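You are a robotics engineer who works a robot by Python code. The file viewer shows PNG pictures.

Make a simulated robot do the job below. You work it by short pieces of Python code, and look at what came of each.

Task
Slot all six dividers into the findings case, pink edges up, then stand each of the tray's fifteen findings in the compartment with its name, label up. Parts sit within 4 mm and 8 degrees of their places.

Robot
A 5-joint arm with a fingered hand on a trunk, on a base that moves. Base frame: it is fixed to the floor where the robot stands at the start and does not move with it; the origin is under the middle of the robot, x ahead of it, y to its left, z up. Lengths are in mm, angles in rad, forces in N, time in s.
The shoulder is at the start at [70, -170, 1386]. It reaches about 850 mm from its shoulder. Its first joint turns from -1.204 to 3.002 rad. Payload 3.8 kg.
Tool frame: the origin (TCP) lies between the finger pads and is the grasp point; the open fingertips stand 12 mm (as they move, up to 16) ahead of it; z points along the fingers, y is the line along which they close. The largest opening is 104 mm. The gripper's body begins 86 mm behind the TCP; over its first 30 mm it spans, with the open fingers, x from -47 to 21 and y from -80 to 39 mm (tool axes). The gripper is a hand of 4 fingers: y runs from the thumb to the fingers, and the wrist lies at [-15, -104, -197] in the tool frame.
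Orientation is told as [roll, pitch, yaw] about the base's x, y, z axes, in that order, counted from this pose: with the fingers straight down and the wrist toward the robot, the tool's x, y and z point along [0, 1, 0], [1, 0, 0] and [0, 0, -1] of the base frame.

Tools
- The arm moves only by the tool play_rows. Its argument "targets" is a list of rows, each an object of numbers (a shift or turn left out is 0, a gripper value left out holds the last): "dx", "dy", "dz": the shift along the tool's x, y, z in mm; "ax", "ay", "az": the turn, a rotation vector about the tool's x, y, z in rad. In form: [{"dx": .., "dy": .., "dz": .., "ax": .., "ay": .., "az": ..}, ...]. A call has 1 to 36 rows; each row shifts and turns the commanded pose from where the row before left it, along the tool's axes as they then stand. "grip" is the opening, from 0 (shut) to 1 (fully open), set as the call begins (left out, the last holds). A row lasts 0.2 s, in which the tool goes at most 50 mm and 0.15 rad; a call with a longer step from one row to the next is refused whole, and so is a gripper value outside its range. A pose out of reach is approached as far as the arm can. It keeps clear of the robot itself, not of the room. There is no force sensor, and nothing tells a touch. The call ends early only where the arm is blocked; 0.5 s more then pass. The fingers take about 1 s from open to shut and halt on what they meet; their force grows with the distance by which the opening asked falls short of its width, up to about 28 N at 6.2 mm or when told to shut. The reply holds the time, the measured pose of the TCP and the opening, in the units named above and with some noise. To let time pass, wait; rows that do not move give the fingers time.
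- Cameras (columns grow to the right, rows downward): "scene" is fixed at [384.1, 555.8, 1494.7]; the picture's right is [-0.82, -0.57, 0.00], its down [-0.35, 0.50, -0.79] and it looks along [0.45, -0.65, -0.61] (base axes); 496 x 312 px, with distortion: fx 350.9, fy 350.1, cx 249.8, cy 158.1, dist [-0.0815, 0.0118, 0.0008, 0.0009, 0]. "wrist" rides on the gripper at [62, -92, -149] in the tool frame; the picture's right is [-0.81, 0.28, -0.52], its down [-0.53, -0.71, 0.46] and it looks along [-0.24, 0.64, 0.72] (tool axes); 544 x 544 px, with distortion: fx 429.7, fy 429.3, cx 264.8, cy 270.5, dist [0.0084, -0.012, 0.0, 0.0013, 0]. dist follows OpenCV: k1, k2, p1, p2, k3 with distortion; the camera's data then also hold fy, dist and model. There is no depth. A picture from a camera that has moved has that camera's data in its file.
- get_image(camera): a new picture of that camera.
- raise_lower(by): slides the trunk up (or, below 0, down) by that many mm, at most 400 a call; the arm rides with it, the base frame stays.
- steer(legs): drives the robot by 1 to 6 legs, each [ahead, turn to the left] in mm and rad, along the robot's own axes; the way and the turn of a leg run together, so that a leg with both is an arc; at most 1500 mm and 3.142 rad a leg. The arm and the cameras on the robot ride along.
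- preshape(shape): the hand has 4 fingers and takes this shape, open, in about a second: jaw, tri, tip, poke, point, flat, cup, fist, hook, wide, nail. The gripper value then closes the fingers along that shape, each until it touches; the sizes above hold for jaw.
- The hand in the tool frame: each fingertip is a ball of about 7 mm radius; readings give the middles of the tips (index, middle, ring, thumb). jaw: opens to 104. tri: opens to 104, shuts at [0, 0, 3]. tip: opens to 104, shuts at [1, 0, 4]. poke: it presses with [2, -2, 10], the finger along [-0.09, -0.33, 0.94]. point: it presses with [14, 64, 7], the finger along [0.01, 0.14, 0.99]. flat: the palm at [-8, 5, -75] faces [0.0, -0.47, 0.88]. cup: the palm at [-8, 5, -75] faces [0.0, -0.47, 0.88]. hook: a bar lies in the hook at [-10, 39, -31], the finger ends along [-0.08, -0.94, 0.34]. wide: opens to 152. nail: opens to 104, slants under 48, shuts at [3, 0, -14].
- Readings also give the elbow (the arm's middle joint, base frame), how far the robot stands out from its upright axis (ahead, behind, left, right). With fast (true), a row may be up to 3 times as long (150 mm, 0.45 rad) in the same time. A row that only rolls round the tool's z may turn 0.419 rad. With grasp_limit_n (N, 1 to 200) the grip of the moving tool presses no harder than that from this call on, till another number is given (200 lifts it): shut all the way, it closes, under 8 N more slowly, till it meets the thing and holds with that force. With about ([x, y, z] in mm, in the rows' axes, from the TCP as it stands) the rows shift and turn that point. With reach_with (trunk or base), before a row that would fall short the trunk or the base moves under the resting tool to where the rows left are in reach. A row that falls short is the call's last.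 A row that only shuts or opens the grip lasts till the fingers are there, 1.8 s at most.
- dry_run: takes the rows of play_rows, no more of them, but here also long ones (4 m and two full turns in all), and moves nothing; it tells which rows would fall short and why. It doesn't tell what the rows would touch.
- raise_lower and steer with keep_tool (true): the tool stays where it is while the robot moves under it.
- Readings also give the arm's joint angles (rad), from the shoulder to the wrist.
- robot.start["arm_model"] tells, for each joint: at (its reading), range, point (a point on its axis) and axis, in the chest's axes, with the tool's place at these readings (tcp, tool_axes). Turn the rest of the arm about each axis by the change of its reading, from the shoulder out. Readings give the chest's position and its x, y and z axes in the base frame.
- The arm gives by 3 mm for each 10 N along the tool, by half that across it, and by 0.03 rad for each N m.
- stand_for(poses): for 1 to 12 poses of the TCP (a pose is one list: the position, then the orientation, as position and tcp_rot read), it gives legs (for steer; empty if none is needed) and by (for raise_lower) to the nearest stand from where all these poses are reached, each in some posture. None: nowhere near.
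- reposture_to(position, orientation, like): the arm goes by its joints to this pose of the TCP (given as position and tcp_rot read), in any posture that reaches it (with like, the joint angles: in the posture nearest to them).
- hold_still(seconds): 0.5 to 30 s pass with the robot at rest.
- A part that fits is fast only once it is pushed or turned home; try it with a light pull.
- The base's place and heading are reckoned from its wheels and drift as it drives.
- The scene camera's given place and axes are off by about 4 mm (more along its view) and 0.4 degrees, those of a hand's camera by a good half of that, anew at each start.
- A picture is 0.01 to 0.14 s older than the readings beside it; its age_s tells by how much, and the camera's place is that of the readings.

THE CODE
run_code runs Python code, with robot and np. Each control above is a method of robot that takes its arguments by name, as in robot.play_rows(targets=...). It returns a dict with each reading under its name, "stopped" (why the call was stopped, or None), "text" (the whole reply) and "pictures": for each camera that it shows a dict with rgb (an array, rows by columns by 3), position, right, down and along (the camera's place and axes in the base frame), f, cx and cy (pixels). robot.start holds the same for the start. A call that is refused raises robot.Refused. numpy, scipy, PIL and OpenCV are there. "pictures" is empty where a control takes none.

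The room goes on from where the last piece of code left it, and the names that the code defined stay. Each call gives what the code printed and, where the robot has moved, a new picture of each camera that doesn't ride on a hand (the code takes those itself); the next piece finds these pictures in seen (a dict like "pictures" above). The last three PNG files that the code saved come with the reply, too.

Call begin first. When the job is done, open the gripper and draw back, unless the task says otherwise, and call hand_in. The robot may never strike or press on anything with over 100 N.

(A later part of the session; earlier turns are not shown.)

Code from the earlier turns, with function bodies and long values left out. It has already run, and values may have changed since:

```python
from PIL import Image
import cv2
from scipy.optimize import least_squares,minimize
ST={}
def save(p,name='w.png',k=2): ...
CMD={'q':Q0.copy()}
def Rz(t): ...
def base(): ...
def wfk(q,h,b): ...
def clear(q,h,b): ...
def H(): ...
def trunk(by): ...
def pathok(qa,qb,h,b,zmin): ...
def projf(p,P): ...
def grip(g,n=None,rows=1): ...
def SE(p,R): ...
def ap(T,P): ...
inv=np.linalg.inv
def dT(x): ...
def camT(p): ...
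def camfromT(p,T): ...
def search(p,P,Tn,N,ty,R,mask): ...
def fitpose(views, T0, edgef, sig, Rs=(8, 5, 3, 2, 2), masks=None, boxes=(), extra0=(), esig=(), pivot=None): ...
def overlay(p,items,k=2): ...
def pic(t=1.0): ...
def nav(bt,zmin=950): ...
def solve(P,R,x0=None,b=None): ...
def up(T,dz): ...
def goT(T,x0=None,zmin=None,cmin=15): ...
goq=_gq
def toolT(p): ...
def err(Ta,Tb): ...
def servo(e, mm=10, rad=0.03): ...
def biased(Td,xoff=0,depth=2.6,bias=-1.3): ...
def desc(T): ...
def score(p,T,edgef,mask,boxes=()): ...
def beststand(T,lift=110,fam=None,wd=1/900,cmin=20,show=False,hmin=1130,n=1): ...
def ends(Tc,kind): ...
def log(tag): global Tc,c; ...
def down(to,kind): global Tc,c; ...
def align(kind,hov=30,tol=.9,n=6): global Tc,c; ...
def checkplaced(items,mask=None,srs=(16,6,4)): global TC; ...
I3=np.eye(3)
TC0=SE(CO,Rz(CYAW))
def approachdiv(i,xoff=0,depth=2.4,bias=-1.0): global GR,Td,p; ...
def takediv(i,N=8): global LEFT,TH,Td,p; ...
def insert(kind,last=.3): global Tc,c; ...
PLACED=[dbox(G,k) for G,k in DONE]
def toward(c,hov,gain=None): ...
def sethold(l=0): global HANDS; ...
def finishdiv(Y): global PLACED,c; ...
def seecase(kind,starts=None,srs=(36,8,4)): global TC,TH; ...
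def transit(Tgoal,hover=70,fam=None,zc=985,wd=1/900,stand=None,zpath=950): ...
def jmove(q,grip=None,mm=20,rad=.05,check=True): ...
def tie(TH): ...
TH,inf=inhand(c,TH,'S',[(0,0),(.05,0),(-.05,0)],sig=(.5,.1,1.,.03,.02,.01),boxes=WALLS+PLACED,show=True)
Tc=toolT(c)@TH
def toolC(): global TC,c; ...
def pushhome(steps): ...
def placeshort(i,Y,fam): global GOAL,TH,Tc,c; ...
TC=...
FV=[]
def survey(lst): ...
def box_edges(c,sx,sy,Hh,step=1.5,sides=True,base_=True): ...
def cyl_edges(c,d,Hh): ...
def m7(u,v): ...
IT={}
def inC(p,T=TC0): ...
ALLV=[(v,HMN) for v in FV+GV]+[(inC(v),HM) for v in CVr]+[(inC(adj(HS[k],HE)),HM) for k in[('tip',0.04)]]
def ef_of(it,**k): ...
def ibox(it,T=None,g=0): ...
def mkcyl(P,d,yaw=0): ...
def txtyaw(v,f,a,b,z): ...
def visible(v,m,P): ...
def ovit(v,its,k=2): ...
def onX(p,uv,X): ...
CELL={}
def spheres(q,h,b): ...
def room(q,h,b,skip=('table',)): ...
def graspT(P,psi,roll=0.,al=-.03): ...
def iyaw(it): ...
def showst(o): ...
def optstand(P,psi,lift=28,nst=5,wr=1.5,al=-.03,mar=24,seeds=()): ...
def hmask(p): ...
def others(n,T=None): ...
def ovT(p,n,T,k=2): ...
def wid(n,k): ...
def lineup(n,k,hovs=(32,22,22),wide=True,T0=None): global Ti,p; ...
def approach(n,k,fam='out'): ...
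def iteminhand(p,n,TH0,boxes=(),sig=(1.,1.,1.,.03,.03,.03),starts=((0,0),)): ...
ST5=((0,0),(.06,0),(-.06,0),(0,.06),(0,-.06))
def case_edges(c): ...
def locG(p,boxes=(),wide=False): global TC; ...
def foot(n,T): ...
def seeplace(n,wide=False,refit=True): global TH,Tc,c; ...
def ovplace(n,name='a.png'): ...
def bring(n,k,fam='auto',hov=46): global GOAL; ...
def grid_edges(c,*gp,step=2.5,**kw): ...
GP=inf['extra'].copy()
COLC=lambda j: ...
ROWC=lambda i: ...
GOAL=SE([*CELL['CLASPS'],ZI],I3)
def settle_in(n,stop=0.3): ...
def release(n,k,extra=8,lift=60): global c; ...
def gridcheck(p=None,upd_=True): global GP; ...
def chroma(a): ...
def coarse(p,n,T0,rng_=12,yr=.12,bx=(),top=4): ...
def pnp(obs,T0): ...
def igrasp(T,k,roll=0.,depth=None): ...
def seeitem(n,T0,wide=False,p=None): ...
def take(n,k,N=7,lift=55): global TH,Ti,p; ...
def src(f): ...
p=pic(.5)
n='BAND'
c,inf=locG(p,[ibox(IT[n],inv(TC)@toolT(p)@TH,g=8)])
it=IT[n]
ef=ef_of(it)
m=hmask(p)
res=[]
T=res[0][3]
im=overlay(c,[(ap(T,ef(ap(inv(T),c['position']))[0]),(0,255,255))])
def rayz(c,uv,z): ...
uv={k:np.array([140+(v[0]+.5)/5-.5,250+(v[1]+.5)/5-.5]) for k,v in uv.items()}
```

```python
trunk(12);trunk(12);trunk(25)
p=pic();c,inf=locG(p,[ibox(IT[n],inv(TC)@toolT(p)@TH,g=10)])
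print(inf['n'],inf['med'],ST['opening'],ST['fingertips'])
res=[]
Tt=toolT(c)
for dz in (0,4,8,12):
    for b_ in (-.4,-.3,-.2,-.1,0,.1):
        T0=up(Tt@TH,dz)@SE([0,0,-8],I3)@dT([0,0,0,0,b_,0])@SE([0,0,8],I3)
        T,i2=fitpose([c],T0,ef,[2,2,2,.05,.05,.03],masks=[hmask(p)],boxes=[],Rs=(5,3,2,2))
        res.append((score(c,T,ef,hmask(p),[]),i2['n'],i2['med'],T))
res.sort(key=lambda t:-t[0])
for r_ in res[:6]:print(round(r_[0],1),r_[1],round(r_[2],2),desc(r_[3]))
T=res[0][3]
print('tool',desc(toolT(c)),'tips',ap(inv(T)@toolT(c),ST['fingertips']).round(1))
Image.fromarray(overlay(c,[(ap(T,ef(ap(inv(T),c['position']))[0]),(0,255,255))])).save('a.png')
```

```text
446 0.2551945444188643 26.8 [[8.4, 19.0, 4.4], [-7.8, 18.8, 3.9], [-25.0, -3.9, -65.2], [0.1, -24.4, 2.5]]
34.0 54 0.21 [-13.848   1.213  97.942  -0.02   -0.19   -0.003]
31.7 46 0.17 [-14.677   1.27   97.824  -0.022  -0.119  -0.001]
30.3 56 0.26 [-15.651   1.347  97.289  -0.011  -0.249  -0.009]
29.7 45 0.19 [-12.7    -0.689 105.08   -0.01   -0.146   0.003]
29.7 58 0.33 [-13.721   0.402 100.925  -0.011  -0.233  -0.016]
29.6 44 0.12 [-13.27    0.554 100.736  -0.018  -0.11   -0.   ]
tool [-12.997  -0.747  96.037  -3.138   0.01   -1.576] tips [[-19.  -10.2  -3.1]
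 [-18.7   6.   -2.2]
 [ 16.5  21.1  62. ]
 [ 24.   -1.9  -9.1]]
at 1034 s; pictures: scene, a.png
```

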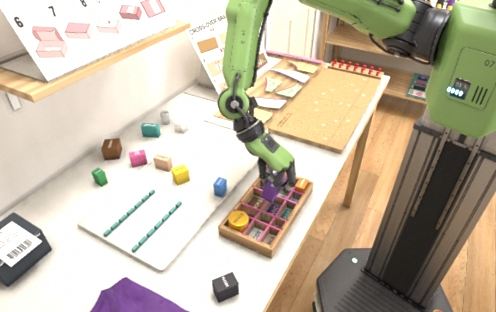

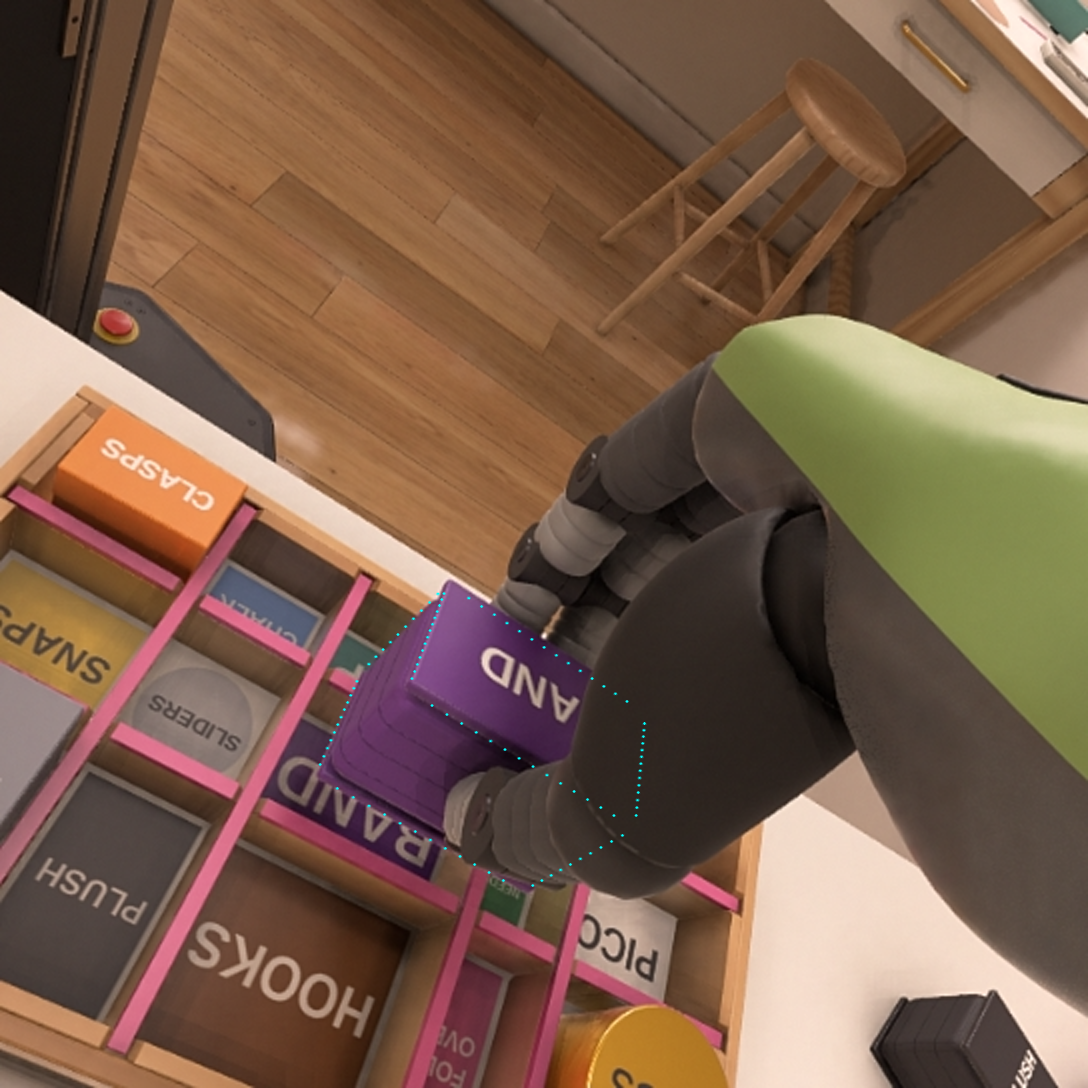

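```python
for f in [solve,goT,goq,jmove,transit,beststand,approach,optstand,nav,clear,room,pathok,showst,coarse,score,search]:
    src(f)
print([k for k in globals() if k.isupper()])
Tt=toolT(c)
for xy in [(-12,-190),(70,185),(40,180),(110,100),(200,-60),(253,-57)]:
    T=TC@SE([xy[0],xy[1],33],Tt[:3,:3])
    x,r=solve(T[:3,3],T[:3,:3],np.r_[CMD['q'],H()],base());print(xy,x.round(2),round(r,3))
im=overlay(seen['scene'],[(ap(TC0,np.array([[70,185,-7],[40,180,-7],[110,100,-7],[200,-60,-1],[-12,-190,-7]])),(255,0,0))]) if 0 else None
```

```text
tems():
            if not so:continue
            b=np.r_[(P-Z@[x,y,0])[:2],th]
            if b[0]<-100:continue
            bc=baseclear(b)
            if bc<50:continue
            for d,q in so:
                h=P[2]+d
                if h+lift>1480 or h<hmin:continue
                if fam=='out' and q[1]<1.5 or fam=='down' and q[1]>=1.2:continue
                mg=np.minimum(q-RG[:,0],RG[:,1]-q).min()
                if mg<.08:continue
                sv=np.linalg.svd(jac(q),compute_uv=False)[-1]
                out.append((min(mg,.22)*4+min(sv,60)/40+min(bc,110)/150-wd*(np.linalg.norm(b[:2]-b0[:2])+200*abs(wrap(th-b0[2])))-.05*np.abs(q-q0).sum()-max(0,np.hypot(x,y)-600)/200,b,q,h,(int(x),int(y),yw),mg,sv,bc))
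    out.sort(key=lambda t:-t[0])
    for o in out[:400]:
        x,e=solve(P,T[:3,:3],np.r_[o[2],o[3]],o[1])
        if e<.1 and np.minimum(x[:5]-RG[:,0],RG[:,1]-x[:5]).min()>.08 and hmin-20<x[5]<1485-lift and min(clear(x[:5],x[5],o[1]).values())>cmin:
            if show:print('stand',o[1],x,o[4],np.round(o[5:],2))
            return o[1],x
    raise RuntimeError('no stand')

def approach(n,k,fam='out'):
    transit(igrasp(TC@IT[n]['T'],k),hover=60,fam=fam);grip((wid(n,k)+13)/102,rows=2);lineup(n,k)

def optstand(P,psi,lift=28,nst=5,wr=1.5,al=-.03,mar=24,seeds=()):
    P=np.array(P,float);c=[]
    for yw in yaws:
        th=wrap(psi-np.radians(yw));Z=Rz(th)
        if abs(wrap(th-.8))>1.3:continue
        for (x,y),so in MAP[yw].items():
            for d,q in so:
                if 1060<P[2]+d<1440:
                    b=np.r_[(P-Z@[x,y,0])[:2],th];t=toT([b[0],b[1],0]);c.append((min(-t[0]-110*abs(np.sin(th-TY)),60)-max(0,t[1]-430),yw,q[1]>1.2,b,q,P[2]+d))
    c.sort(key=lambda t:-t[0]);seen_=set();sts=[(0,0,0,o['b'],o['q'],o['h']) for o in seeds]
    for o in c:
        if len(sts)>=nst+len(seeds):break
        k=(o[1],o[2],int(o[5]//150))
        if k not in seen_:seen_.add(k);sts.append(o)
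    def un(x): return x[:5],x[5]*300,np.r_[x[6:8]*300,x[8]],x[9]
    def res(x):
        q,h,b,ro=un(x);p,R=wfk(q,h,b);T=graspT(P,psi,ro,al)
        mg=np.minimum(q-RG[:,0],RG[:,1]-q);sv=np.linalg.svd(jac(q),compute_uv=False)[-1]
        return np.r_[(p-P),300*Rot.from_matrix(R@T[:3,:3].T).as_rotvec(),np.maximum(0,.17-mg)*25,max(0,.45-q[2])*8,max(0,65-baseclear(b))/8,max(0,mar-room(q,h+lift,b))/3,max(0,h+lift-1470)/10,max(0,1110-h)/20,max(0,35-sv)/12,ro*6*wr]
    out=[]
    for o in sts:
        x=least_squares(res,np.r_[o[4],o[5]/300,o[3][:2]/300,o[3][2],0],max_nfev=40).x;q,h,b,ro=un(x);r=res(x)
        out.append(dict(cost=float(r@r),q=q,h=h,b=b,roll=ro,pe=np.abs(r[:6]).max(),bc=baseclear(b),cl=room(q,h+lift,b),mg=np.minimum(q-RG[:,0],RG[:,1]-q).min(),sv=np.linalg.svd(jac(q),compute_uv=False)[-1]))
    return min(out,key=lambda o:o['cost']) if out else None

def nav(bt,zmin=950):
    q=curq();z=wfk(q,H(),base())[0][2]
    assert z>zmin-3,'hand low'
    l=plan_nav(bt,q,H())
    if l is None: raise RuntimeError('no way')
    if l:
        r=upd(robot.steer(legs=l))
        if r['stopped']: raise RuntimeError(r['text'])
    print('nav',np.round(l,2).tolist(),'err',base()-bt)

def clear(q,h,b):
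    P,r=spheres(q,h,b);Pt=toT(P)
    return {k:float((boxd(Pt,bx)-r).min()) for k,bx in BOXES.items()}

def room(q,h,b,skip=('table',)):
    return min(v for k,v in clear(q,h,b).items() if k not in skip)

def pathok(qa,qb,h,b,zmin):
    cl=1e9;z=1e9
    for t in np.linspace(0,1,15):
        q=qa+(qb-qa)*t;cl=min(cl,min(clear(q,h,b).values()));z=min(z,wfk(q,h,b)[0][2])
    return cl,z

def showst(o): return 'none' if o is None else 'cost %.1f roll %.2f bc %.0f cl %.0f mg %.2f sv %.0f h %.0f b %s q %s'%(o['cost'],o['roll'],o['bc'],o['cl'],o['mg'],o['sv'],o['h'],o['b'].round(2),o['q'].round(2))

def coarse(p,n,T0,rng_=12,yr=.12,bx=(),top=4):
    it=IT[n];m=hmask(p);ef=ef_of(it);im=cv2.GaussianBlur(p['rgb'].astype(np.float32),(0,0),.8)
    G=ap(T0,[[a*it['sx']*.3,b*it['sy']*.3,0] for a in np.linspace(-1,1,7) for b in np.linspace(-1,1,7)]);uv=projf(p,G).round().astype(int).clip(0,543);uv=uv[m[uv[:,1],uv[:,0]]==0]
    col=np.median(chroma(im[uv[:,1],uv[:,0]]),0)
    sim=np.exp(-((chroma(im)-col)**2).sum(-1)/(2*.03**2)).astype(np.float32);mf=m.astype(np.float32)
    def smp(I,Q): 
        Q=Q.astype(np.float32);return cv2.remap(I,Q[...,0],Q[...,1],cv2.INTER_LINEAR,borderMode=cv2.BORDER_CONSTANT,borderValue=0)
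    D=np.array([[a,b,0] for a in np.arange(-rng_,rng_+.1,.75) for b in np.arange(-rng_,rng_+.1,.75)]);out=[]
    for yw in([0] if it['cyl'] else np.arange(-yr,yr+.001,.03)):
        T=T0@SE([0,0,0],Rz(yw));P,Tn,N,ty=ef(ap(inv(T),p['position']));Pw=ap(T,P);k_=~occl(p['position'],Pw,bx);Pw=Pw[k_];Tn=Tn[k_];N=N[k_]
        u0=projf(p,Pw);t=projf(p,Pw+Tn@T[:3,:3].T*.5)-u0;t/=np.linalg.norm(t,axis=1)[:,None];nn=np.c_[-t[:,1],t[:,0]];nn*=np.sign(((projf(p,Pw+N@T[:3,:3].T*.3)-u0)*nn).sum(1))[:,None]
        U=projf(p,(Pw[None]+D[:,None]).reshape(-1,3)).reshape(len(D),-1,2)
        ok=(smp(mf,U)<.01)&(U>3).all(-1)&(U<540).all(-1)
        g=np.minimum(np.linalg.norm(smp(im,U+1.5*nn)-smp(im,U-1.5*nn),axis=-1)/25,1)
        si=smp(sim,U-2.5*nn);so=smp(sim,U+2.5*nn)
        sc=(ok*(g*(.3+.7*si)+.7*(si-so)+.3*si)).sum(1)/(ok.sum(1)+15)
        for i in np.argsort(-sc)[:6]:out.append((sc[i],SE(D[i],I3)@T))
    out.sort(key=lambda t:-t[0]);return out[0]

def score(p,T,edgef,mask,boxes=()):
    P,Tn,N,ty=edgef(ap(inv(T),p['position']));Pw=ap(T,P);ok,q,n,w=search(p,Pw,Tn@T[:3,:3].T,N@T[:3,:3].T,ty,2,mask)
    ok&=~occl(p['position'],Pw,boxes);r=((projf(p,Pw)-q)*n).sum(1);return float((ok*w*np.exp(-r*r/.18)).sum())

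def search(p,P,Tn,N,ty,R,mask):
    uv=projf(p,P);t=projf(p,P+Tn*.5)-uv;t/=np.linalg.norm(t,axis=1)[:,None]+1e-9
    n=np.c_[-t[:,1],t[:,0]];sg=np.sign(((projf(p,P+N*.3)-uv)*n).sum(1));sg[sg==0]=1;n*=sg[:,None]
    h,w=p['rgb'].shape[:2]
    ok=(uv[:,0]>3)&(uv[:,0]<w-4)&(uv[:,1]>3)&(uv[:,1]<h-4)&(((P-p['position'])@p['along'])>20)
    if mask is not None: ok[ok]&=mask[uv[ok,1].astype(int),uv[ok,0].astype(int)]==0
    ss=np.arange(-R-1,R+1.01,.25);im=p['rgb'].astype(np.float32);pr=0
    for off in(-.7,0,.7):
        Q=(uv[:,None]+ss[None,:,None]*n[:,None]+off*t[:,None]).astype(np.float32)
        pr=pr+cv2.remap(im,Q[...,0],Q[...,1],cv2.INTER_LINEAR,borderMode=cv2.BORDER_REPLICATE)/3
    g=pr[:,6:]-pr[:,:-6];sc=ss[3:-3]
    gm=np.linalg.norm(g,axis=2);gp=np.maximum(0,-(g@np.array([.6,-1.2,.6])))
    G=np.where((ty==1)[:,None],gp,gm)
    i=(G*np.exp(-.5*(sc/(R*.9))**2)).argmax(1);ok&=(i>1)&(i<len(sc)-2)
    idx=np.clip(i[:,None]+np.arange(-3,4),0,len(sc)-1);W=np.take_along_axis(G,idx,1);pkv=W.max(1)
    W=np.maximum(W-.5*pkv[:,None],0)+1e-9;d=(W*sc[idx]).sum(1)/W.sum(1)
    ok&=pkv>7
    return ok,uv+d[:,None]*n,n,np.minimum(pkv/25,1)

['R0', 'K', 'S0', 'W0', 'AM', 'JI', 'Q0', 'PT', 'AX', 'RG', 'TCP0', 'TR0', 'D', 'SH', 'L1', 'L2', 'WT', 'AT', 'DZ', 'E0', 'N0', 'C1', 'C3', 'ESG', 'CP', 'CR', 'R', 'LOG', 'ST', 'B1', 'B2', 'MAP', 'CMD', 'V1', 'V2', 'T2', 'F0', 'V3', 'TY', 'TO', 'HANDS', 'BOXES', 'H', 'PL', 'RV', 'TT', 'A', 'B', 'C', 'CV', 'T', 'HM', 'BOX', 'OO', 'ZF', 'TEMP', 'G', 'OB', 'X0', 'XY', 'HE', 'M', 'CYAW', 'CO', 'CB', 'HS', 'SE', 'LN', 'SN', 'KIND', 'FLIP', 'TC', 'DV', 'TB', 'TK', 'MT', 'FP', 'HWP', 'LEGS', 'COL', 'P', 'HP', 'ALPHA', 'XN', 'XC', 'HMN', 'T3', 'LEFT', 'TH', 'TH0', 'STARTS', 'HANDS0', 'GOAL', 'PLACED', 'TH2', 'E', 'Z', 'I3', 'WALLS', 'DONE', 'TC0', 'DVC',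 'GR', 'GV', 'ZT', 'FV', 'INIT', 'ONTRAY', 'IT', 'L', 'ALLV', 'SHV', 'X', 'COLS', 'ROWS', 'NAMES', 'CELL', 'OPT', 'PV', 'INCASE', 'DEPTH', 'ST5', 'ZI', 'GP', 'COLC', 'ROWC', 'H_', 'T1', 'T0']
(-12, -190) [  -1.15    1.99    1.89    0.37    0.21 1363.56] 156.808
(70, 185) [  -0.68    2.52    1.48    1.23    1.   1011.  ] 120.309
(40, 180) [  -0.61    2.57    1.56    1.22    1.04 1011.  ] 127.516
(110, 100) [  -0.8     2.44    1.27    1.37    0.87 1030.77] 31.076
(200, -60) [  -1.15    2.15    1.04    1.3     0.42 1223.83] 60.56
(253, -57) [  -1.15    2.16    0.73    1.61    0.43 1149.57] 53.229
at 1034 s; pictures: none, as the robot has not moved
```

```python
Z=TC[:3,:3];e=np.r_[Z@[15,-34.4,0],0,0,0]
P,R=wfk(CMD['q'],H(),base());x,r=solve(P+e[:3],R,np.r_[CMD['q'],H()],base());print(x,r,H(),CMD['q'])
if r<.1:
    servo(e)
    p=pic();c,inf=locG(p,[ibox(IT[n],inv(TC)@toolT(p)@TH,g=10)]);print(desc(toolT(c)))
    trunk(96-24-toolT(c)[2,3])
    p=pic();c,inf=locG(p,[ibox(IT[n],inv(TC)@toolT(p)@TH,g=10)]);print(desc(toolT(c)),ST['fingertips'])
    save(p,'a.png')
```

```text
[  -1.072    2.28     1.82     0.632    0.619 1305.821] 0.00021414744186434024 1251.0 [-0.929  2.359  1.857  0.692  0.75 ]
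[  1.837 -35.471  95.955  -3.136   0.011  -1.576]
[  2.017 -35.088  72.251  -3.136   0.01   -1.575] [[7.9, 19.8, 3.9], [-7.4, 21.2, 4.2], [-25.0, -3.9, -65.2], [0.7, -23.3, 2.8]]
at 1040 s; pictures: scene, a.png
```

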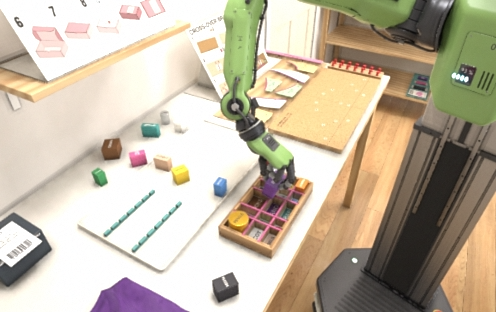

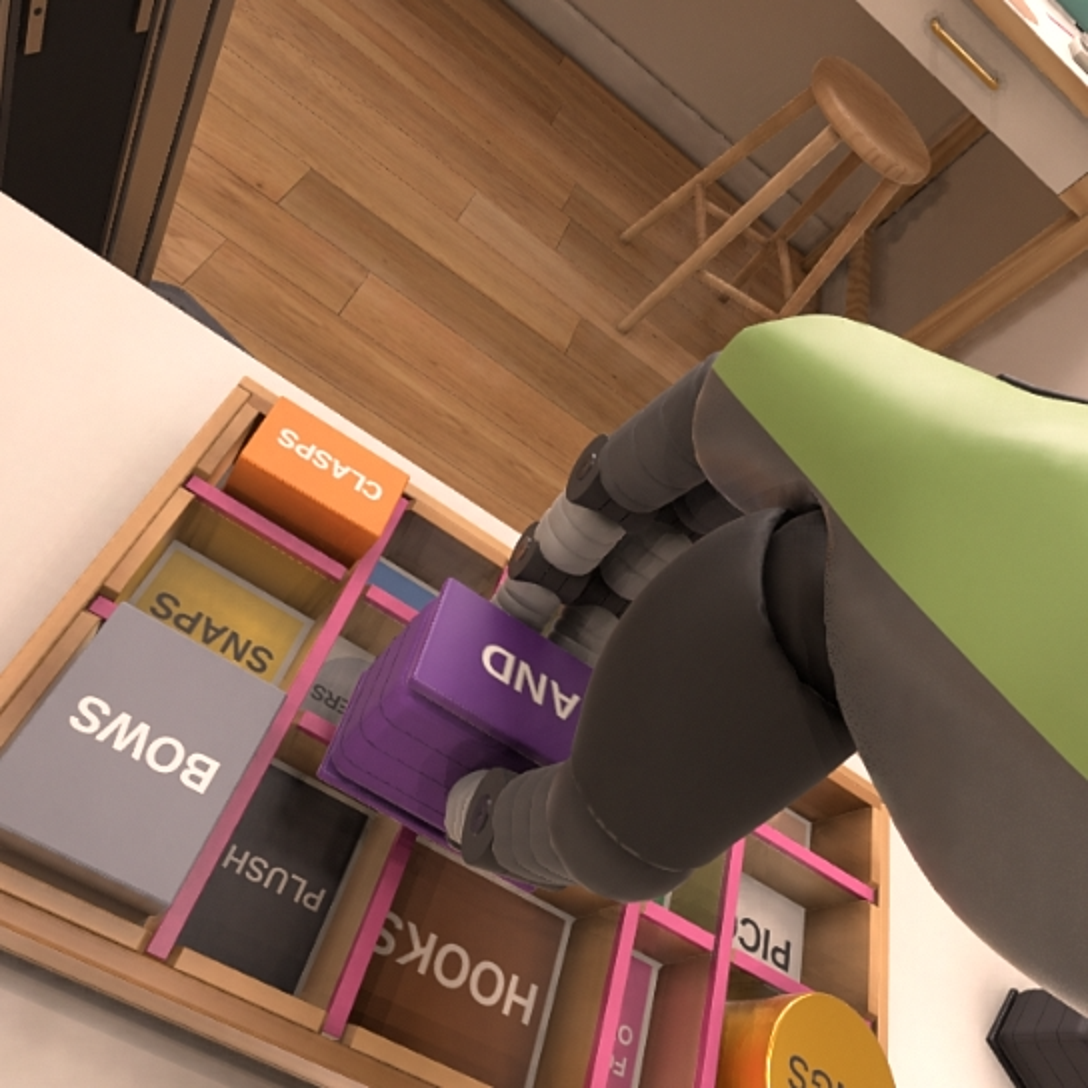

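```python
for d in (-4,-3):
    trunk(d);p=pic(.6);c,inf=locG(p,[ibox(IT[n],inv(TC)@toolT(p)@TH,g=10)]);print(desc(toolT(c)),ST['fingertips'],ST['opening'])
save(p,'a.png')
grip(36/102,rows=3);p=pic(.8);c,inf=locG(p,[ibox(IT[n],inv(TC)@toolT(p)@TH,g=10)]);print(desc(toolT(c)),ST['fingertips'],ST['opening'])
res=[]
for dx in (-4,-2,0,2,4):
    T0=SE([5+dx,-34,26.14+40.5],I3)
    T,i2=fitpose([c],T0,ef,[2,2,.5,.005,.005,.03],masks=[hmask(p)],boxes=[],Rs=(5,3,2,2))
    res.append((score(c,T,ef,hmask(p),[]),i2['n'],i2['med'],T))
res.sort(key=lambda t:-t[0])
for r_ in res[:6]:print(round(r_[0],1),r_[1],round(r_[2],2),desc(r_[3]))
T=res[0][3]
Image.fromarray(overlay(c,[(ap(T,ef(ap(inv(T),c['position']))[0]),(0,255,255))])).save('b.png')
```

```text
[  1.523 -35.581  68.126  -3.136   0.009  -1.575] [[7.9, 19.8, 3.9], [-7.4, 21.2, 4.2], [-25.0, -3.9, -65.2], [0.7, -23.3, 2.8]] 28.0
[  1.57  -35.526  65.35   -3.135   0.009  -1.575] [[7.9, 19.8, 3.9], [-7.4, 21.2, 4.2], [-25.0, -3.9, -65.2], [0.7, -23.3, 2.8]] 28.0
[  1.629 -35.518  65.452  -3.135   0.009  -1.576] [[8.6, 25.4, 3.8], [-8.0, 23.3, 3.6], [-25.0, -3.9, -65.2], [0.2, -28.1, 2.3]] 35.2
27.3 53 0.29 [  5.243 -34.962  66.371   0.002   0.007   0.012]
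27.2 53 0.29 [  5.211 -34.95   66.321   0.002   0.006   0.012]
27.1 53 0.3 [  5.288 -34.969  66.42    0.002   0.007   0.011]
26.1 49 0.27 [  7.236 -34.971  66.554   0.002  -0.      0.01 ]
18.2 42 0.34 [  1.931 -35.129  66.637   0.003  -0.001   0.017]
at 1045 s; pictures: scene, a.png, b.png
```

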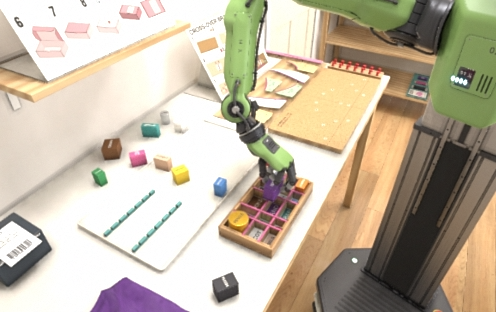

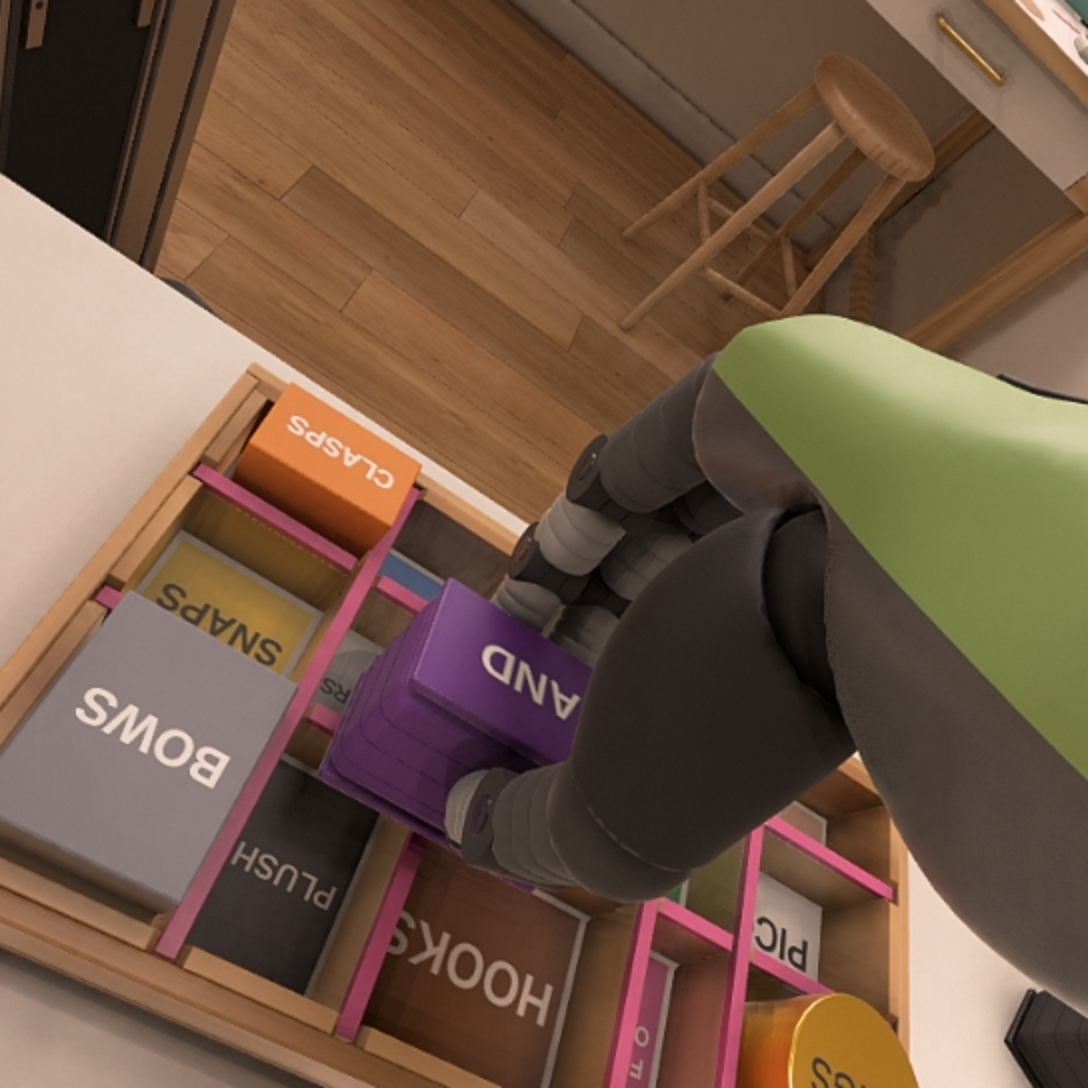

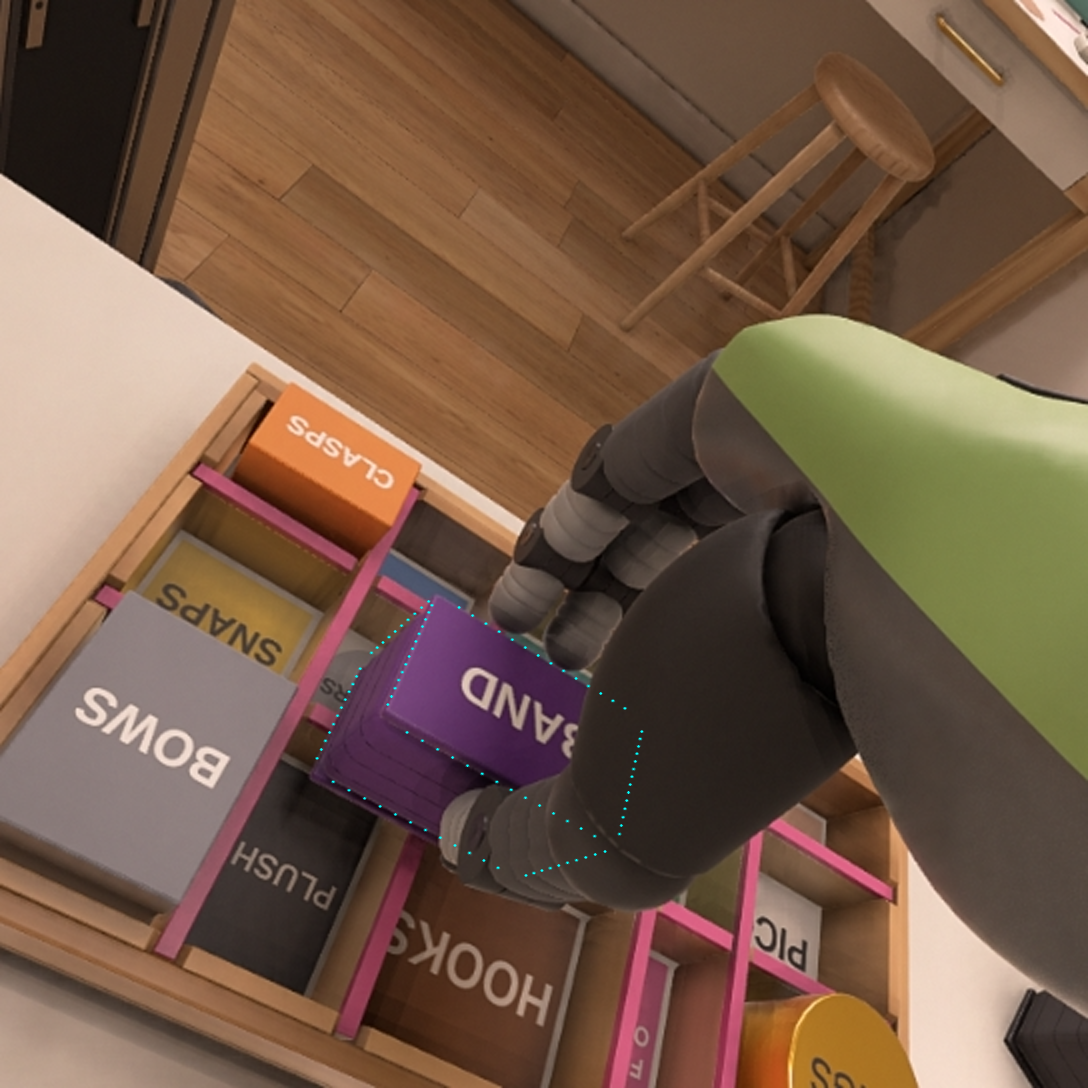

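```python
from PIL import ImageDraw
def rect(c,z,x0,x1,y0,y1,s=14):
    X,Y=np.meshgrid(np.arange(x1,x0,-1/s),np.arange(y1,y0,-1/s),indexing='ij')
    U=projf(c,np.c_[X.ravel(),Y.ravel(),np.full(X.size,z)]).reshape(*X.shape,2).astype(np.float32)
    im=Image.fromarray(cv2.remap(c['rgb'],U[...,0],U[...,1],cv2.INTER_CUBIC));d=ImageDraw.Draw(im)
    for x in np.arange(np.ceil(x0/5)*5,x1,5):
        d.text((2,(x1-x)*s-5),'%d'%x,fill=(0,255,0))
        for y in np.arange(np.ceil(y0/5)*5,y1,5):
            u,v=(y1-y)*s,(x1-x)*s;d.ellipse((u-1,v-1,u+1,v+1),fill=(0,255,0))
    for y in np.arange(np.ceil(y0/5)*5,y1,5):d.text(((y1-y)*s-5,2),'%d'%y,fill=(0,255,0))
    return im
rect(c,66.64,-20,35,-75,0).save('a.png');rect(c,26.14,-20,35,-75,0).save('b.png')
```

```text
at 1045 s; pictures: a.png, b.png
```

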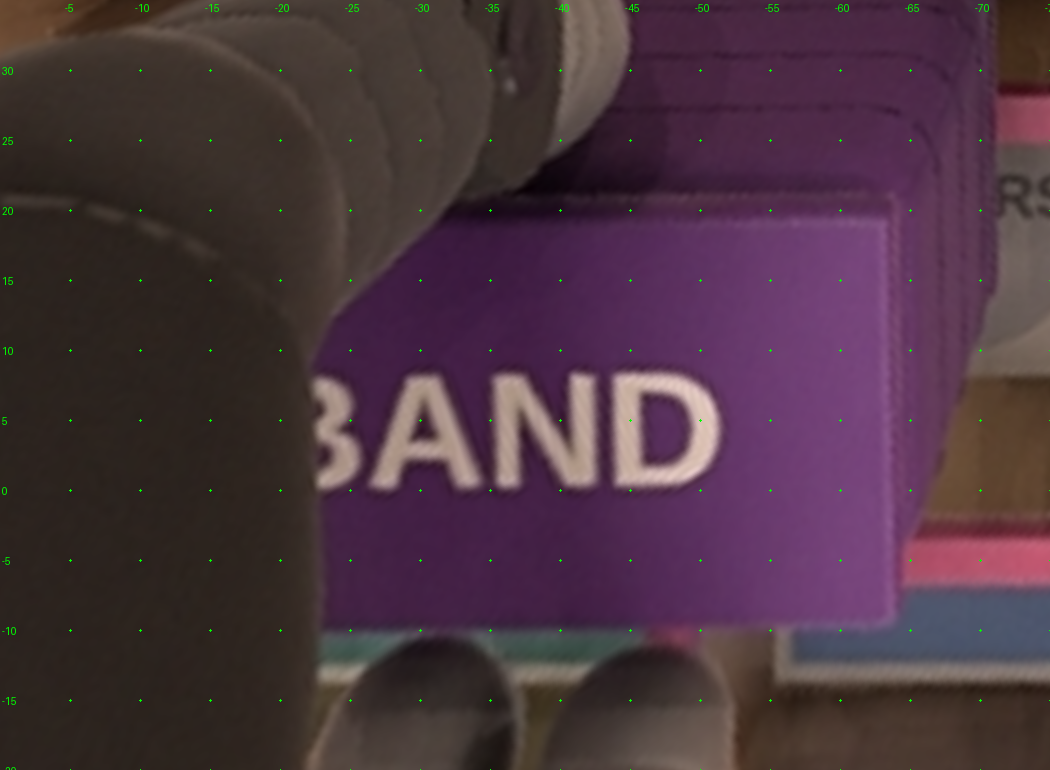

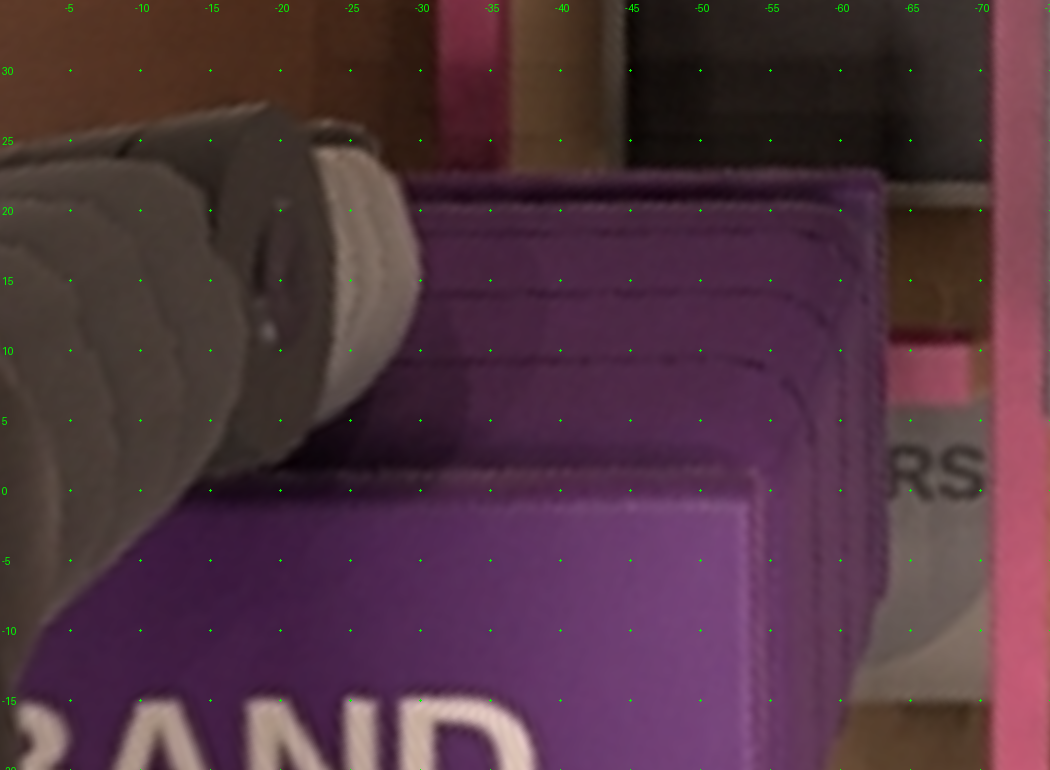

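```python
print(type(ALLV),len(ALLV),type(FV),len(FV))
Tb=IT['BAND']['T']
L_=list(ALLV.values()) if isinstance(ALLV,dict) else list(ALLV)
cand=[]
for i,v in enumerate(L_):
    u=projf(v,Tb[:3,3][None])[0];d=np.linalg.norm(v['position']-Tb[:3,3])
    if 30<u[0]<510 and 30<u[1]<510 and (Tb[:3,3]-v['position'])@v['along']>0:cand.append((d,i));print(i,u.round(),round(d),ap(inv(Tb),v['position']).round())
cand.sort()
W=Image.new('RGB',(1200,800))
for j,(d,i) in enumerate(cand[:6]):
    v=L_[i];u=projf(v,ap(Tb,[[0,0,-20]]))[0];r_=430*55/d
    im=Image.fromarray(v['rgb']).transform((400,400),Image.EXTENT,(u[0]+.5-r_,u[1]+.5-r_,u[0]+.5+r_,u[1]+.5+r_),Image.BICUBIC);dr=ImageDraw.Draw(im)
    for q_ in (projf(v,ap(Tb,ef(ap(inv(Tb),v['position']))[0]))-u+r_)*200/r_:dr.point(tuple(q_),fill=(0,255,255))
    W.paste(im,(j%3*400,j//3*400))
W.save('a.png')
```

```text
<class 'list'> 30 <class 'list'> 8
Traceback (most recent call last):
  File "code120", line 6, in <module>
    u=projf(v,Tb[:3,3][None])[0];d=np.linalg.norm(v['position']-Tb[:3,3])
      ~~~~~^^^^^^^^^^^^^^^^^^
  File "code21", line 22, in projf
    Y=(np.atleast_2d(P)-p['position'])@Rc(p);x=Y[:,0]/Y[:,2];y=Y[:,1]/Y[:,2];r2=x*x+y*y;k1,k2,p1,p2,k3=p['dist']
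                        ~^^^^^^^^^^^^
TypeError: tuple indices must be integers or slices, not str
at 1045 s; pictures: none, as the robot has not moved
```

```python
print([type(x) for x in ALLV[0]])
L_=[v[0] for v in ALLV]
cand=[]
for i,v in enumerate(L_):
    u=projf(v,Tb[:3,3][None])[0];d=np.linalg.norm(v['position']-Tb[:3,3])
    if 30<u[0]<510 and 30<u[1]<510 and (Tb[:3,3]-v['position'])@v['along']>0:cand.append((d,i));print(i,u.round(),round(d),ap(inv(Tb),v['position']).round())
cand.sort()
W=Image.new('RGB',(1200,800))
for j,(d,i) in enumerate(cand[:6]):
    v=L_[i];u=projf(v,ap(Tb,[[0,0,-20]]))[0];r_=430*55/d
    im=Image.fromarray(v['rgb']).transform((400,400),Image.EXTENT,(u[0]+.5-r_,u[1]+.5-r_,u[0]+.5+r_,u[1]+.5+r_),Image.BICUBIC);dr=ImageDraw.Draw(im)
    for q_ in (projf(v,ap(Tb,ef(ap(inv(Tb),v['position']))[0]))-u+r_)*200/r_:dr.point(tuple(q_),fill=(0,255,255))
    W.paste(im,(j%3*400,j//3*400))
W.save('a.png')
```

```text
[<class 'dict'>, <class 'numpy.ndarray'>]
2 [152.  60.] 399 [287.   7. 278.]
3 [261. 146.] 405 [322. -70. 235.]
4 [292. 376.] 282 [ 46. -66. 271.]
8 [392. 155.] 520 [ 454. -122.  223.]
10 [195. 453.] 446 [394. -66. 199.]
21 [193. 497.] 384 [268. 112. 252.]
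23 [229. 445.] 425 [297.  68. 297.]
24 [127. 443.] 428 [392. -62. 161.]
25 [206. 454.] 425 [371. -73. 194.]
26 [281. 472.] 447 [392. -90. 193.]
27 [411. 240.] 513 [466. -53. 208.]
29 [313. 301.] 446 [310. -82. 310.]
at 1045 s; pictures: a.png
```

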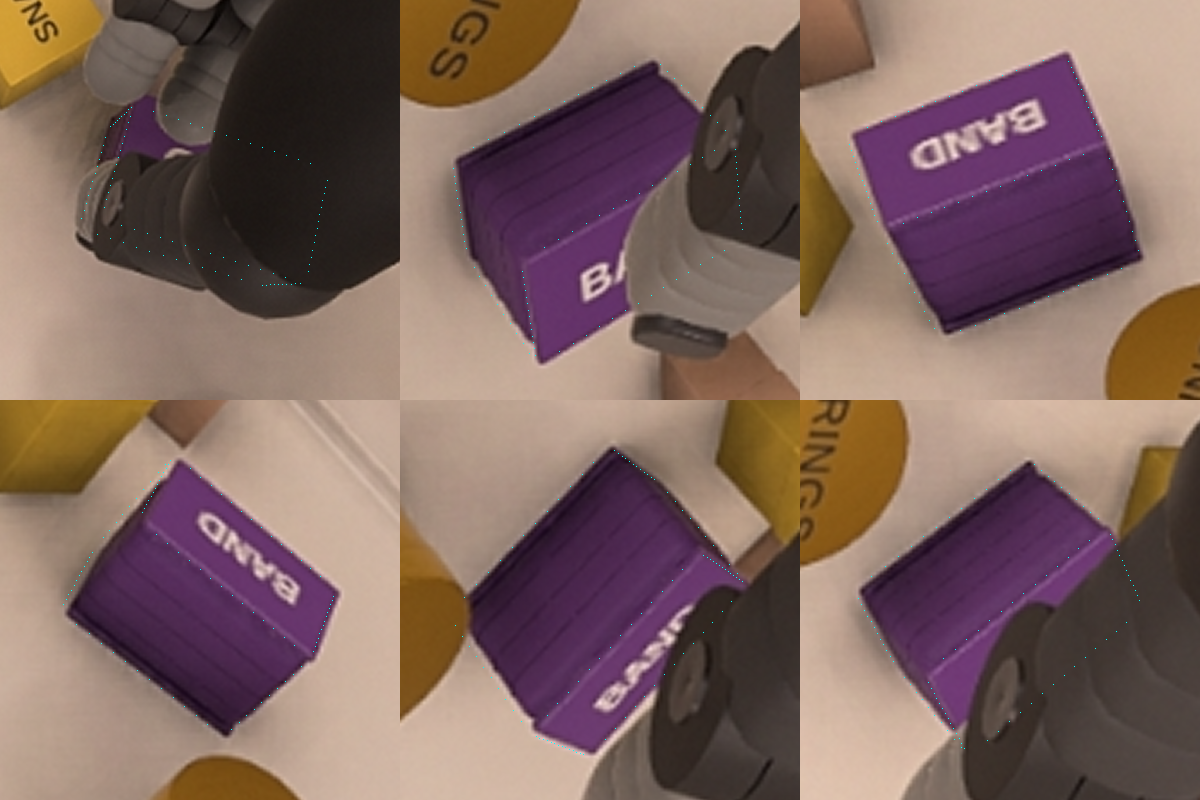

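```python
c1=c
grip(44/102,rows=2);p=pic(.6);c1b,inf=locG(p,[ibox(IT[n],T,g=3)]);print(ST['fingertips'],inf['n'],inf['med'])
trunk(60);p=pic();c2,inf=locG(p,[ibox(IT[n],T,g=3)]);print(desc(toolT(c2)),inf['n'],inf['med'],c1b['position'],c2['position'])
W=Image.new('RGB',(1500,1100))
for j,cc in enumerate((c1b,c2)):
    W.paste(rect(cc,66.64,-20,35,-75,0,10),(0,550*j));W.paste(rect(cc,26.14,-20,35,-75,0,10),(750,550*j))
W.save('a.png');save(p,'b.png');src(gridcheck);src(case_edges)
```

```text
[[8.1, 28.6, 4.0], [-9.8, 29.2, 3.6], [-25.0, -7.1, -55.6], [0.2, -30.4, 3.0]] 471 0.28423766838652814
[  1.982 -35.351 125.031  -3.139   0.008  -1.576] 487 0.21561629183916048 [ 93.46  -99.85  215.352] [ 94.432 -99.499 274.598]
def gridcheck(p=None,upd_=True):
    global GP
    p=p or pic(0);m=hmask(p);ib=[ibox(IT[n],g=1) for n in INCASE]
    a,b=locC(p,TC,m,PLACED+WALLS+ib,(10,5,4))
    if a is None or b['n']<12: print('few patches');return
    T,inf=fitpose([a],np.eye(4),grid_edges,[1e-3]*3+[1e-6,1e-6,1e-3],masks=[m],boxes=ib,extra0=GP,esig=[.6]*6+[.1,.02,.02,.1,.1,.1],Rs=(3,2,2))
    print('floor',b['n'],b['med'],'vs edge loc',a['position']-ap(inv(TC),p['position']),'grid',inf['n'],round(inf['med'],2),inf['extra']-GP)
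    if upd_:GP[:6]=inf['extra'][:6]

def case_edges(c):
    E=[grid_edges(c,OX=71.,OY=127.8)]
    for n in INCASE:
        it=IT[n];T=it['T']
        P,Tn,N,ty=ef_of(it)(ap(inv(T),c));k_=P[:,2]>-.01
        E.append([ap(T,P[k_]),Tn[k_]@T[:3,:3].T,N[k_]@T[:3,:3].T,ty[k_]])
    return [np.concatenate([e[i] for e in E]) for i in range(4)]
at 1049 s; pictures: scene, a.png, b.png
```

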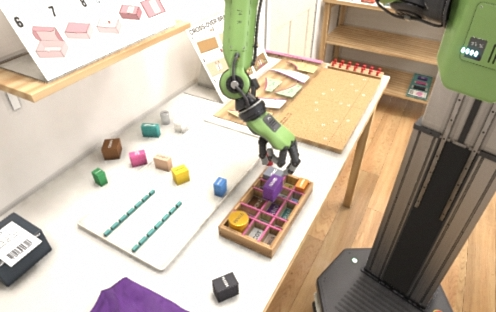

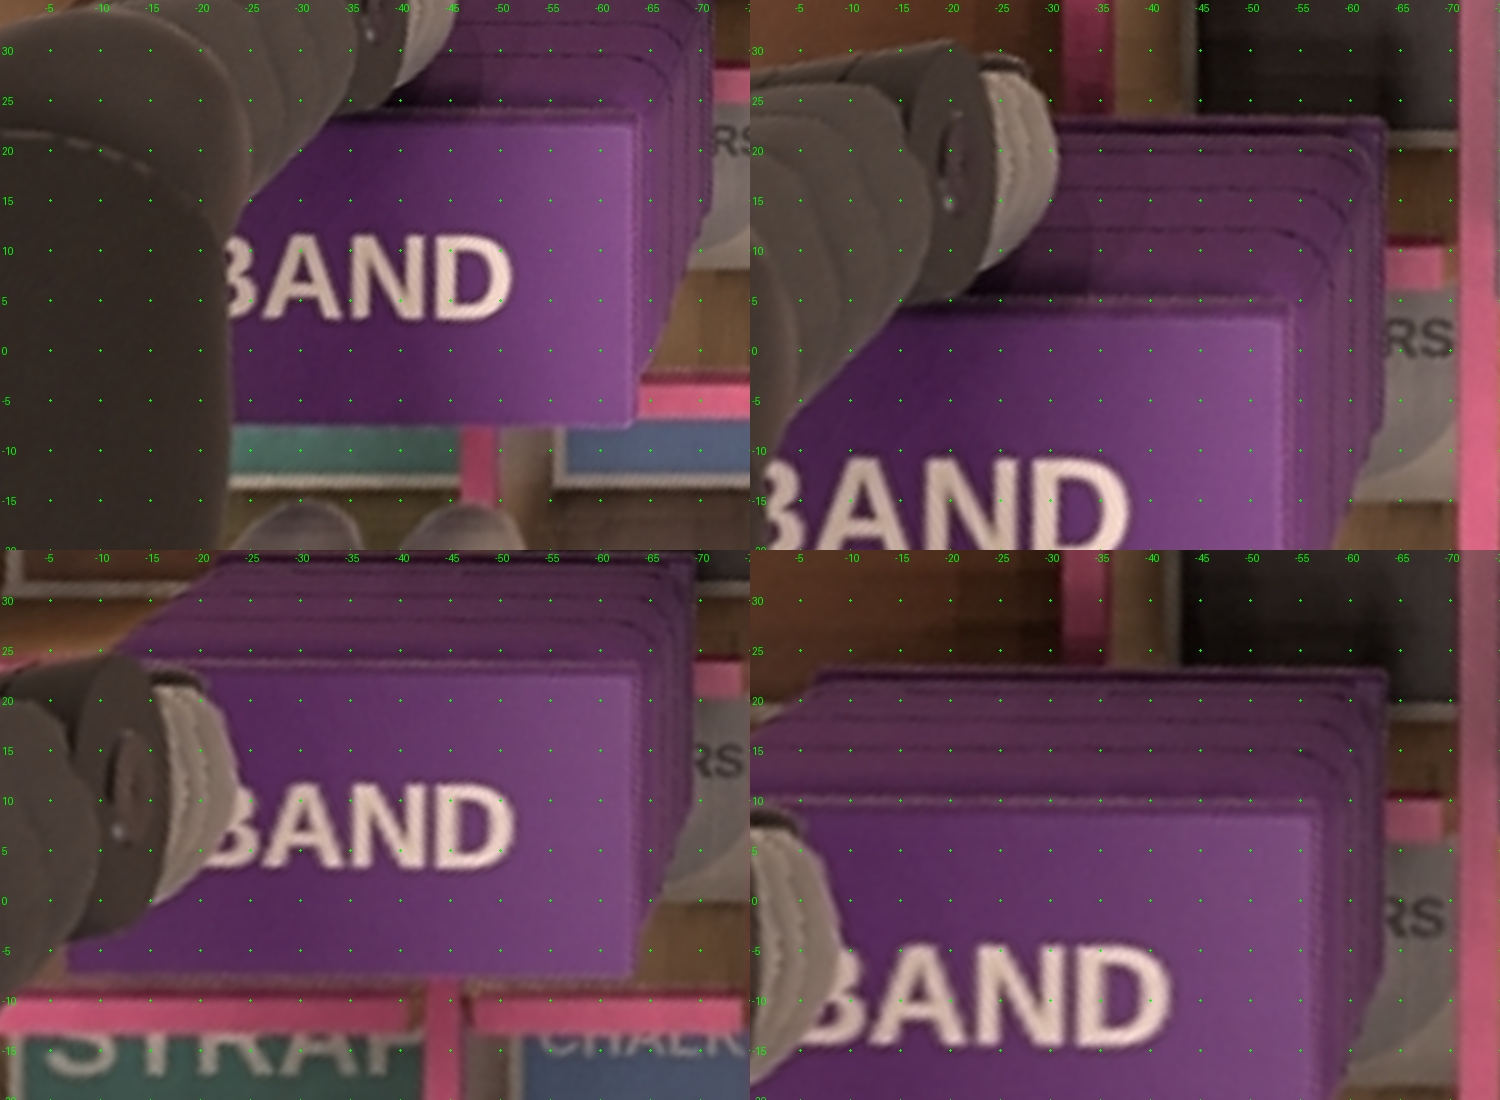

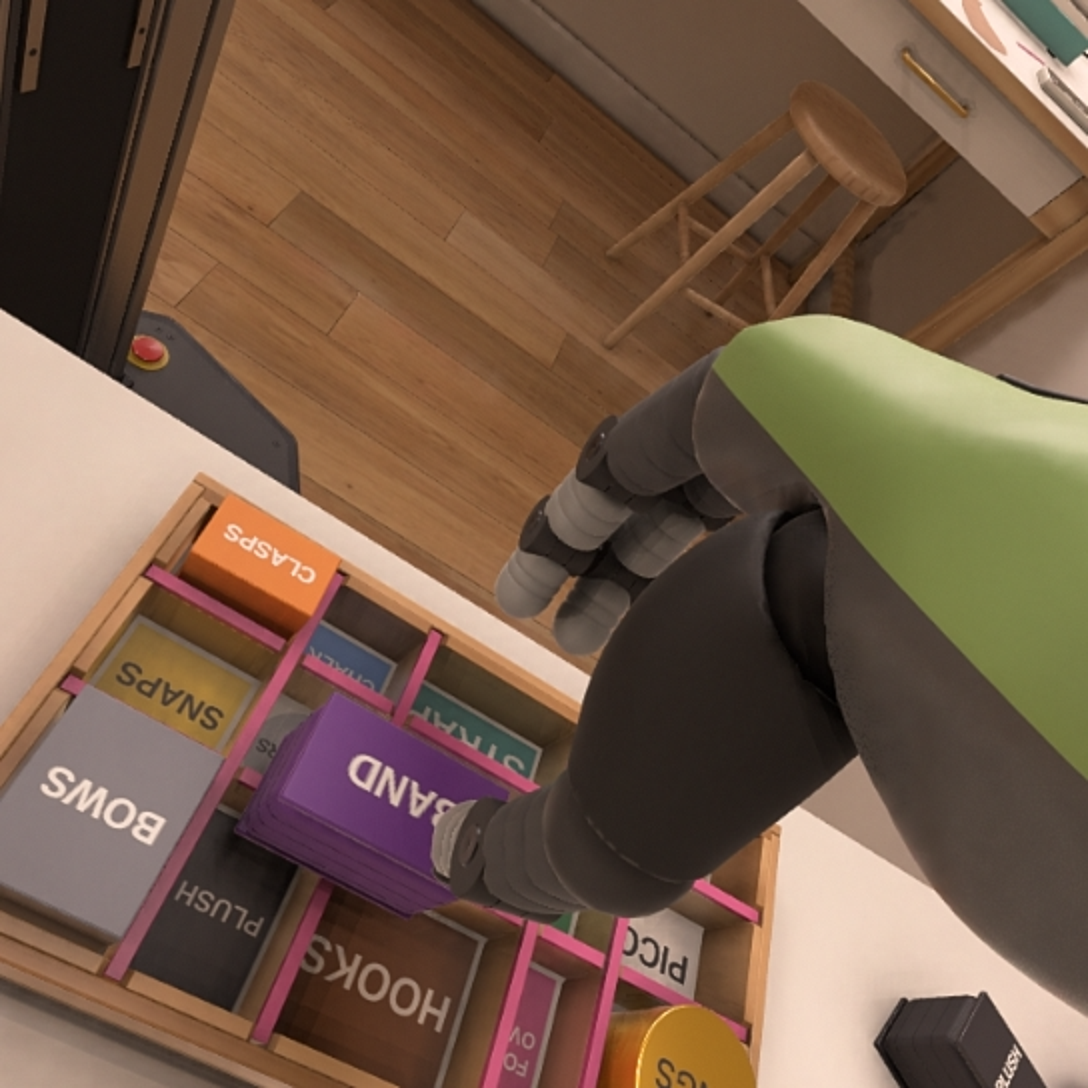

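```python
def chk(p,n,T,name='b.png',s=None):
    it=IT[n];a,b=it['sx']/2,it['sy']/2;cc=camfromT(p,inv(T)@camT(p));m=8;s=s or int(min(700/(2*b+2*m),700/(2*a+2*m)))
    ims=[]
    for z in(0,-it['H']):
        im=rect(cc,z,-a-m,a+m,-b-m,b+m,s);d=ImageDraw.Draw(im)
        if it['cyl']:pts=[(a*np.cos(t),a*np.sin(t)) for t in np.linspace(0,6.283,60)]
        else:pts=[(x,y) for x in(-a,a) for y in np.linspace(-b,b,21)]+[(x,y) for y in(-b,b) for x in np.linspace(-a,a,15)]
        for x,y in pts:
            u,v=(b+m-y)*s,(a+m-x)*s;d.ellipse((u-1.5,v-1.5,u+1.5,v+1.5),fill=(0,255,255))
        ims.append(im)
    W=Image.new('RGB',(2*ims[0].width+10,ims[0].height));W.paste(ims[0],(0,0));W.paste(ims[1],(ims[0].width+10,0));W.save(name)
T,i2=fitpose([c2],SE([7.7,-34.9,66.64],I3),ef,[.5,.5,.2,.002,.002,.02],masks=[hmask(p)],Rs=(2,2));print(desc(T),i2['n'],i2['med'])
Tx=SE([7.7,-34.9,66.64],Rz(float(desc(T)[5])))
c=c2
for hov in (25,12):
    e=err(up(igrasp(Tx,2),hov),toolT(c));Z=TC[:3,:3];servo(np.r_[Z@e[:3],Z@e[3:]])
    p=pic();c,inf=locG(p,[ibox(IT[n],Tx,g=3)]);print(err(igrasp(Tx,2),toolT(c)))
IT[n]['T']=Tx;Ti=TC@Tx
ok=take(n,2,N=7,lift=22);print(ok,desc(TH),ST['fingertips'])
chk(p,n,toolT(p)@TH,'a.png')
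```

```text
[  7.992 -34.861  66.638  -0.     -0.     -0.008] 82 0.5485851676862465
[  0.269  -0.097 -24.431  -0.007   0.001   0.007]
[  0.346   0.134 -12.465   0.006  -0.003  -0.001]
  see BAND 0.9 57 0.36 26 shift [ 0.  -0.2 -0.2] yaw 0.002
  tips [[-27.8, -8.9, -3.1], [-28.4, 9.0, -2.8], [31.2, -1.0, -4.2]]
  held 26.4 51 0.12 34 tilt [-0.001  0.016] tips [[-20.2, -9.5, -3.9], [-20.0, 7.2, -4.0], [22.9, -0.6, -3.3]]
True [-0.759  0.203  0.07  -3.137  0.018 -1.58 ] [[8.9, 20.2, 4.4], [-7.8, 20.2, 4.4], [-24.8, -4.7, -64.6], [-0.4, -22.8, 3.0]]
at 1059 s; pictures: scene, b.png, a.png
```

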